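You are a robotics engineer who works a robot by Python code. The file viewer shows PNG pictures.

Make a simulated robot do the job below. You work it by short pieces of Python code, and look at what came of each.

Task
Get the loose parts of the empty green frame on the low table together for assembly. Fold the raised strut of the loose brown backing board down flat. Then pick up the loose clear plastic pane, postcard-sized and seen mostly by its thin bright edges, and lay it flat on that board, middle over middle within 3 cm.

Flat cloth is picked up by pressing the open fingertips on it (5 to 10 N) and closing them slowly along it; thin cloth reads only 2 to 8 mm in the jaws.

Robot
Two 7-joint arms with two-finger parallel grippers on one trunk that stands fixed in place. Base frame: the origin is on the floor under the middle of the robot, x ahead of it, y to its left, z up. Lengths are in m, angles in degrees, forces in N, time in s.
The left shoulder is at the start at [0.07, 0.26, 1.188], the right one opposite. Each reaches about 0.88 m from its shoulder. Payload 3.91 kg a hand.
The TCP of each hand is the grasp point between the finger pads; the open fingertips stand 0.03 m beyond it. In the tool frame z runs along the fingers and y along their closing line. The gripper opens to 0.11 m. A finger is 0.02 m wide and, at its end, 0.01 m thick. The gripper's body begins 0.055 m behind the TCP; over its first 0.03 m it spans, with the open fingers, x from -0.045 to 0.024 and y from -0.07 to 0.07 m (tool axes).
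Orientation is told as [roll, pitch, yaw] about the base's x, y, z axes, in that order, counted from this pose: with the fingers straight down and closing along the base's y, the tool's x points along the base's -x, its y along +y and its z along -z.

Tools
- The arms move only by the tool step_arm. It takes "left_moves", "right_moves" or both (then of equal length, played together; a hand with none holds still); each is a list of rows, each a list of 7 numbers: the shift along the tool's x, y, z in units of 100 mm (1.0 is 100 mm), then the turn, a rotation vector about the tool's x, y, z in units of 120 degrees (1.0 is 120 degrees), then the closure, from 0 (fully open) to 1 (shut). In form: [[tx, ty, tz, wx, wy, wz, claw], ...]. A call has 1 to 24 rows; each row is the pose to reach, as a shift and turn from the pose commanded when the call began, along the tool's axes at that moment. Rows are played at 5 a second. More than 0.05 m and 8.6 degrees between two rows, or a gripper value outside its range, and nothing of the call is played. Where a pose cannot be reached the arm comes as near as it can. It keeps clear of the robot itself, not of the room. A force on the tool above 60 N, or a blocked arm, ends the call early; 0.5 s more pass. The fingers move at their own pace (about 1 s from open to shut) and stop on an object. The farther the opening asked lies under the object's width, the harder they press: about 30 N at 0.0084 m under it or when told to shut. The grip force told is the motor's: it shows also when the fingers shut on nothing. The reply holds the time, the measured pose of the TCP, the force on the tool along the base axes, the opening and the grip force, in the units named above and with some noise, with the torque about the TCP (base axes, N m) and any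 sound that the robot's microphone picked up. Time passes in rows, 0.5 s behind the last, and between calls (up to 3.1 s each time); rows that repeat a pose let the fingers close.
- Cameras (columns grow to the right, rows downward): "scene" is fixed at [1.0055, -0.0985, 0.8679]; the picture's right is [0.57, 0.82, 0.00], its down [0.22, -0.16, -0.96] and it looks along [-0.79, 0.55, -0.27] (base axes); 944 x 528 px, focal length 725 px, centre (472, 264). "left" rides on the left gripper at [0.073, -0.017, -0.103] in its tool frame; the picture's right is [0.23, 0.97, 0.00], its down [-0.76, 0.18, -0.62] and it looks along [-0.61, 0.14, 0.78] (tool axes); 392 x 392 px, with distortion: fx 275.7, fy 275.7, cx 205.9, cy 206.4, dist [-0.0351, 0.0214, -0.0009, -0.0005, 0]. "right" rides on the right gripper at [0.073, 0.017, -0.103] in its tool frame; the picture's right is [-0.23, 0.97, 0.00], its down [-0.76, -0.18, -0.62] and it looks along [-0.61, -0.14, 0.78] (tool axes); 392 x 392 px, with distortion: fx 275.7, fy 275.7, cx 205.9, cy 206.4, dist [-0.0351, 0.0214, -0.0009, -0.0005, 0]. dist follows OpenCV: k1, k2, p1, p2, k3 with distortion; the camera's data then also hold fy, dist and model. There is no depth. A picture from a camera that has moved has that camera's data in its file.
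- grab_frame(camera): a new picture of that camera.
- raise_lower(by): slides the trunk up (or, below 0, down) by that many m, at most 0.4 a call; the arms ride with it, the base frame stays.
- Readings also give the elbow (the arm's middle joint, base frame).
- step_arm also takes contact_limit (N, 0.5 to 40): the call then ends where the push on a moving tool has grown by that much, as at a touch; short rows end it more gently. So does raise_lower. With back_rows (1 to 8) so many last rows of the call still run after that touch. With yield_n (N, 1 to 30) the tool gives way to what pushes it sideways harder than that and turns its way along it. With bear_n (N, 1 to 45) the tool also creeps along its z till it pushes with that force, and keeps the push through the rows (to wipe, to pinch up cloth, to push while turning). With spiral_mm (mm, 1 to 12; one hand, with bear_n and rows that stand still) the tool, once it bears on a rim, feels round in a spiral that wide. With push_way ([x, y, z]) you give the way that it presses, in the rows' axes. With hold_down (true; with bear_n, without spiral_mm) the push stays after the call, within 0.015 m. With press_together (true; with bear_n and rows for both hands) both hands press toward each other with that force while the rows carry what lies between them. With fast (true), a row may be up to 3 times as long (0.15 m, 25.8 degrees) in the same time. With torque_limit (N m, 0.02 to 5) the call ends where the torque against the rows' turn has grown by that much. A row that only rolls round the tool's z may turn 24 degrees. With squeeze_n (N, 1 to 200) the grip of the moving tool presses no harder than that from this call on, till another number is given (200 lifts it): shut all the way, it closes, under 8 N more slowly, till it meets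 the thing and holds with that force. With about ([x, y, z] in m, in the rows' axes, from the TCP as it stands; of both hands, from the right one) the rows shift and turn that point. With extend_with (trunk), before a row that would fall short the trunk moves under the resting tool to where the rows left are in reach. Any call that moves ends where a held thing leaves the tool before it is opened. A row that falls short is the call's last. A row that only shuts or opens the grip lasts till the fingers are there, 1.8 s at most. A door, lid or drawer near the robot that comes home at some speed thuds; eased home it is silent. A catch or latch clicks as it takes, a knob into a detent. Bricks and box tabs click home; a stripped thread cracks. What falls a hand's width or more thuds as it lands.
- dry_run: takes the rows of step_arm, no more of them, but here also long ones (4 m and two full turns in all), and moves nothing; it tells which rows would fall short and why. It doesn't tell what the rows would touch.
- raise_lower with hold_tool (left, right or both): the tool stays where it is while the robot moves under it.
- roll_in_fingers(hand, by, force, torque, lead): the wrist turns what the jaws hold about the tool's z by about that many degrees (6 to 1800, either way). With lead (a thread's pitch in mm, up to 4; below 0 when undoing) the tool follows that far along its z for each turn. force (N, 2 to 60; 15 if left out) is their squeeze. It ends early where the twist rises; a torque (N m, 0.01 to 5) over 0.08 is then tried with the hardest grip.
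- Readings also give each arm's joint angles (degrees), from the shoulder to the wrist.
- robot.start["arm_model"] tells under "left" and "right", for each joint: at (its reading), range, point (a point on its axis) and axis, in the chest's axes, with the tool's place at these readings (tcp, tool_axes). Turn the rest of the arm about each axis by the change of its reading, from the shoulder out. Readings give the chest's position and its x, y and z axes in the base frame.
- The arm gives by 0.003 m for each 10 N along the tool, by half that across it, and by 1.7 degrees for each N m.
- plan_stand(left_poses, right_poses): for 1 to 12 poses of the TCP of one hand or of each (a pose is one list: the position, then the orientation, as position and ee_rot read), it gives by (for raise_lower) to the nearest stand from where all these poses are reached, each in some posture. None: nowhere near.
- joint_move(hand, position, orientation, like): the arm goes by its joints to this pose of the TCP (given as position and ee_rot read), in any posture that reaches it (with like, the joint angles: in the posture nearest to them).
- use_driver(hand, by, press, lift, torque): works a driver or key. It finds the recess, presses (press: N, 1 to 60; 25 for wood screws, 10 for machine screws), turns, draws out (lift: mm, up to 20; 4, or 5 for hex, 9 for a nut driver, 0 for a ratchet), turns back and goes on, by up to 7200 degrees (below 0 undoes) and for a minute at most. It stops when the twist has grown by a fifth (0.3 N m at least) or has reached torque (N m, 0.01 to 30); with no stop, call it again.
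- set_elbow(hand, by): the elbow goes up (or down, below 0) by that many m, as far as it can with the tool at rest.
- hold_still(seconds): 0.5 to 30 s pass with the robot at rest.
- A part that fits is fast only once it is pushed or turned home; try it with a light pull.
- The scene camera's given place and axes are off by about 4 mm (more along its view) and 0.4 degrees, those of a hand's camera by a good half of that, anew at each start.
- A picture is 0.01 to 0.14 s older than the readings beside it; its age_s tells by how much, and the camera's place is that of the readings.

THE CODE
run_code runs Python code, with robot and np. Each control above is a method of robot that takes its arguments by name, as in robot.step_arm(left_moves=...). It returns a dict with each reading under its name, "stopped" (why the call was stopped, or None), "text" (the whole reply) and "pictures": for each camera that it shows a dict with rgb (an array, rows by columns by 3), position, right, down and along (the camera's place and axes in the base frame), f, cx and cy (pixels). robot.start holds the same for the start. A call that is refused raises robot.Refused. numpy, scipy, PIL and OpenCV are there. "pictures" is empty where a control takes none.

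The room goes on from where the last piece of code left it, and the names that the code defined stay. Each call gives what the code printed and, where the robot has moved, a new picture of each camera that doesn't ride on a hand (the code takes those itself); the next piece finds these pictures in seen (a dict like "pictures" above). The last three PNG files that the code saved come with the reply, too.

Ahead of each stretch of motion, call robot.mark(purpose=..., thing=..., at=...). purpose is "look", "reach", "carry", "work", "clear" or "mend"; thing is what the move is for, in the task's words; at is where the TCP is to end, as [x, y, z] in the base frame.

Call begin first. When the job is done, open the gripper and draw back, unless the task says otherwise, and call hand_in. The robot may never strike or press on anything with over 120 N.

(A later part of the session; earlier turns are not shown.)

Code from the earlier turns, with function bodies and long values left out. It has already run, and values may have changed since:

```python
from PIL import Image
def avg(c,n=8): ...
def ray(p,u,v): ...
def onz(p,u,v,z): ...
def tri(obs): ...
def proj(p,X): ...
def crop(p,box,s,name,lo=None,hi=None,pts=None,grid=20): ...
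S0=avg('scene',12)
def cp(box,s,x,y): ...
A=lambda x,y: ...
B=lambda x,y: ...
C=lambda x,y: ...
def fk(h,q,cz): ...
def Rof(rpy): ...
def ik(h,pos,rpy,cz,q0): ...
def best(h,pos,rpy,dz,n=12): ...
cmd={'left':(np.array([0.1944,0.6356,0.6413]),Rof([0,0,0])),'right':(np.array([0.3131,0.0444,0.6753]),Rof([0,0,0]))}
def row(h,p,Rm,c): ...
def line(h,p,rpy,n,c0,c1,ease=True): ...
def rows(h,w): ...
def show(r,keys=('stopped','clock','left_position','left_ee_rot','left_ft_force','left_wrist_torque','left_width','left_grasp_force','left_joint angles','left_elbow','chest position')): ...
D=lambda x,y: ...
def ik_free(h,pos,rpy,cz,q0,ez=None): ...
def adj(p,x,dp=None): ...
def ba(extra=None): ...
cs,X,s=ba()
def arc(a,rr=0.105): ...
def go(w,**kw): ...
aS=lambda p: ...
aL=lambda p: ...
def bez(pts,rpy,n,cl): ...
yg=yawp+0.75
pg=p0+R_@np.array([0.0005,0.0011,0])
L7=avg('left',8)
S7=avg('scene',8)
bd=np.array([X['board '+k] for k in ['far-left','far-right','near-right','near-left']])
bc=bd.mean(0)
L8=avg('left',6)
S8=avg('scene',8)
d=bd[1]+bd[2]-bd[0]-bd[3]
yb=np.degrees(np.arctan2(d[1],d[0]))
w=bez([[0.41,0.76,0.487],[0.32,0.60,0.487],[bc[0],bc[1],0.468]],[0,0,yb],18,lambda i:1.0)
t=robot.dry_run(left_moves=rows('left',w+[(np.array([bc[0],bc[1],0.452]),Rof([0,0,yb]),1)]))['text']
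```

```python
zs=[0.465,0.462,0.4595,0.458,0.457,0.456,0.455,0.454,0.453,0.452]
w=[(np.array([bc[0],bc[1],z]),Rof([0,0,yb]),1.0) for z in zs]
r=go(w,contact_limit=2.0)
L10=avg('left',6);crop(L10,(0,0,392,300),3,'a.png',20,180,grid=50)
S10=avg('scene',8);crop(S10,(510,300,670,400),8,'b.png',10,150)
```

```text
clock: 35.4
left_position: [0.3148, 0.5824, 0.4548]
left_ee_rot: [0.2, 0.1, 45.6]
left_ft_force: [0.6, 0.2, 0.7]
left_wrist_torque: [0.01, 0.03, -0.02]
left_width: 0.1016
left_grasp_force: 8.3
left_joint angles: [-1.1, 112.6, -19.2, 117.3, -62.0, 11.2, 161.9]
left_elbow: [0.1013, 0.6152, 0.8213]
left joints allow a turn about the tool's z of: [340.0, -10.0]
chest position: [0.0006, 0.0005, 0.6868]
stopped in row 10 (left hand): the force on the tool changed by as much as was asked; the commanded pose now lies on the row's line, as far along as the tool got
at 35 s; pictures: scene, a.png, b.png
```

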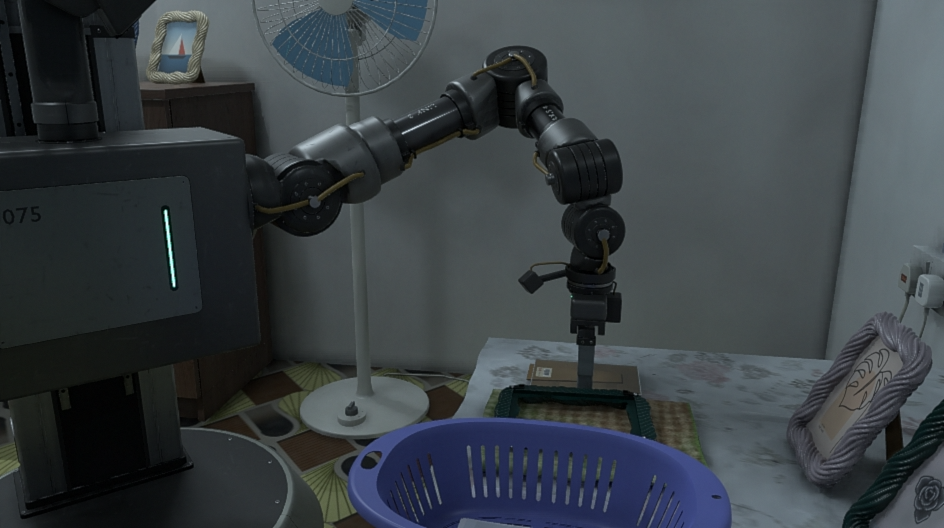

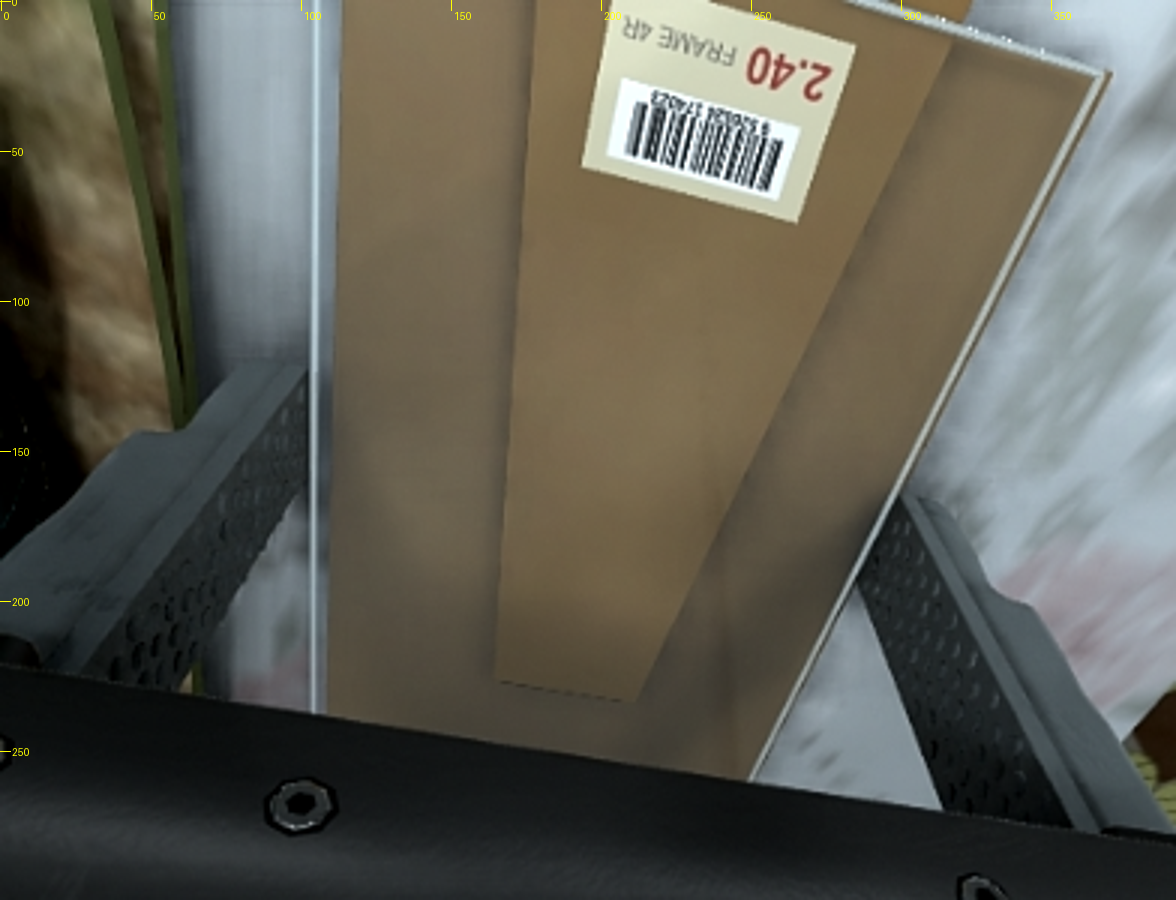

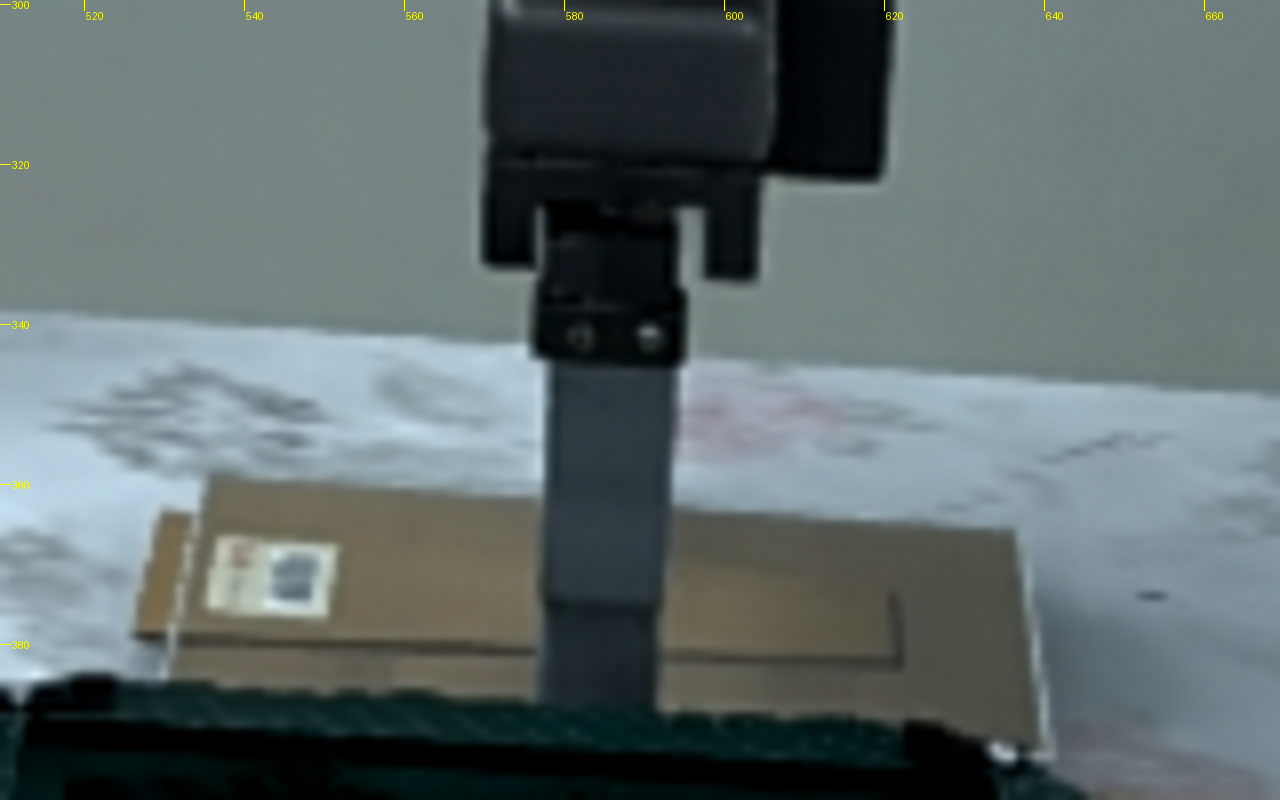

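```python
p0,R_=cmd['left']
tg=p0+np.array([-0.01,-0.005,0.145])
w=[(p0,R_,0.0)]+bez([p0+[0,0,0.03],p0+[0,0,0.1],tg],[0,0,yb],9,lambda i:0.0)
t=robot.dry_run(left_moves=rows('left',w))['text'];print(t)
if 'short' not in t:
    robot.mark(purpose='clear',thing='clear plastic pane',at=tg.round(4).tolist())
    r=go(w)
    L11=avg('left',8);crop(L11,(0,0,392,300),3,'a.png',20,180,grid=50)
    S11=avg('scene',8);crop(S11,(510,300,670,400),8,'b.png',10,150)
    Image.fromarray(np.clip(np.abs(S11['rgb']-S0['rgb'])*5,0,255).astype(np.uint8)).save('c.png')
```

```text
every row is in reach
clock: 38.0
left_position: [0.3041, 0.5766, 0.5985]
left_ee_rot: [-0.1, 0.1, 45.4]
left_ft_force: [0.8, -0.2, -0.4]
left_wrist_torque: [0.01, 0.02, -0.03]
left_width: 0.11
left_grasp_force: 0.0
left_joint angles: [9.6, 127.1, -15.1, 116.8, -69.1, 30.7, 159.8]
left_elbow: [0.0641, 0.5673, 0.9091]
left joints allow a turn about the tool's z of: [330.0, -10.0]
chest position: [0.0006, 0.0005, 0.6869]
at 38 s; pictures: scene, a.png, b.png, c.png
```

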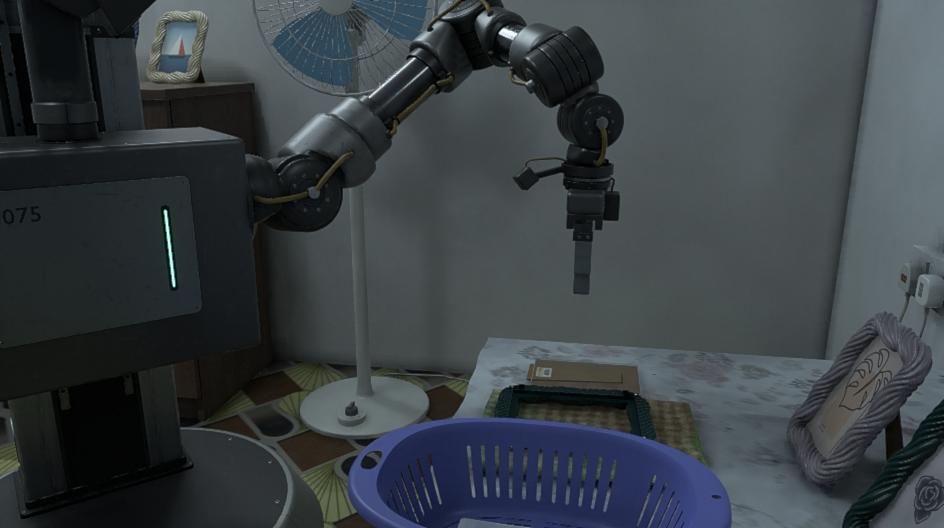

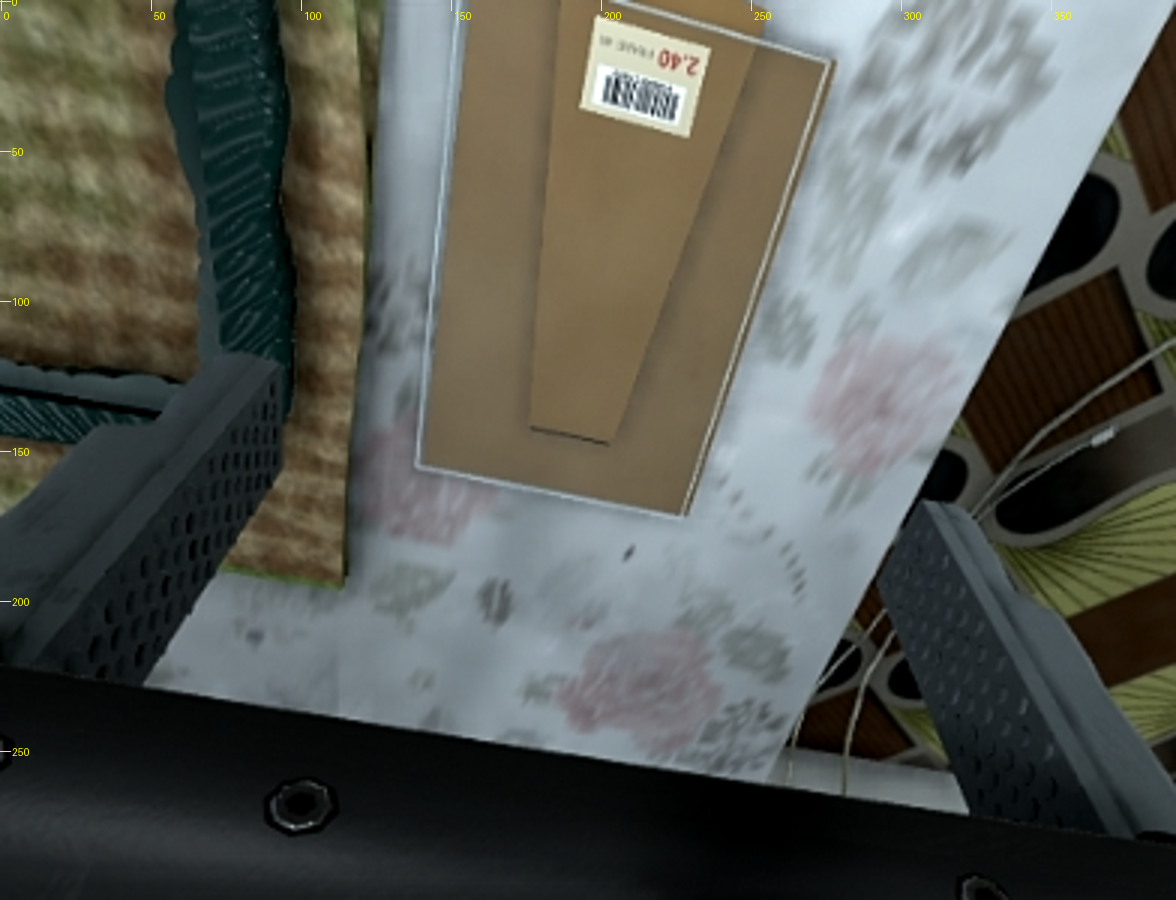

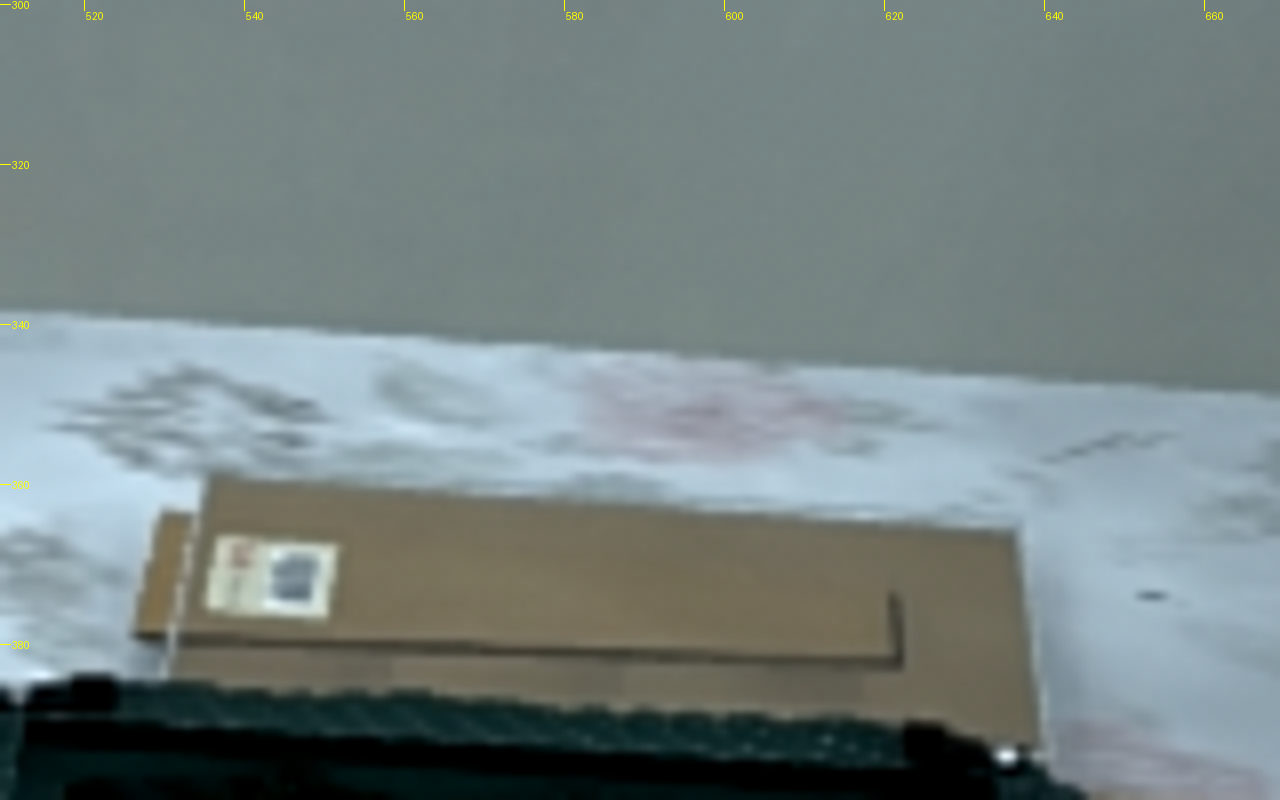

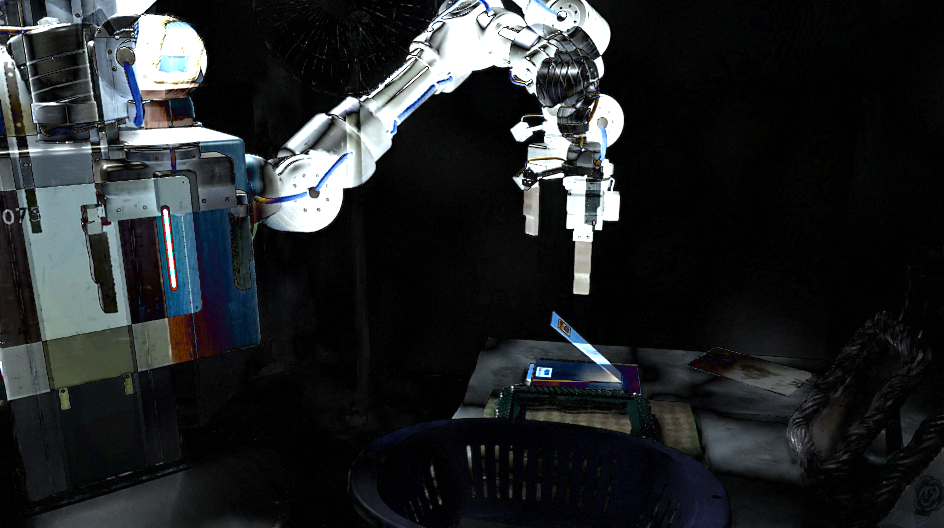

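Request:
hand_in()

```text
Handed in.
```

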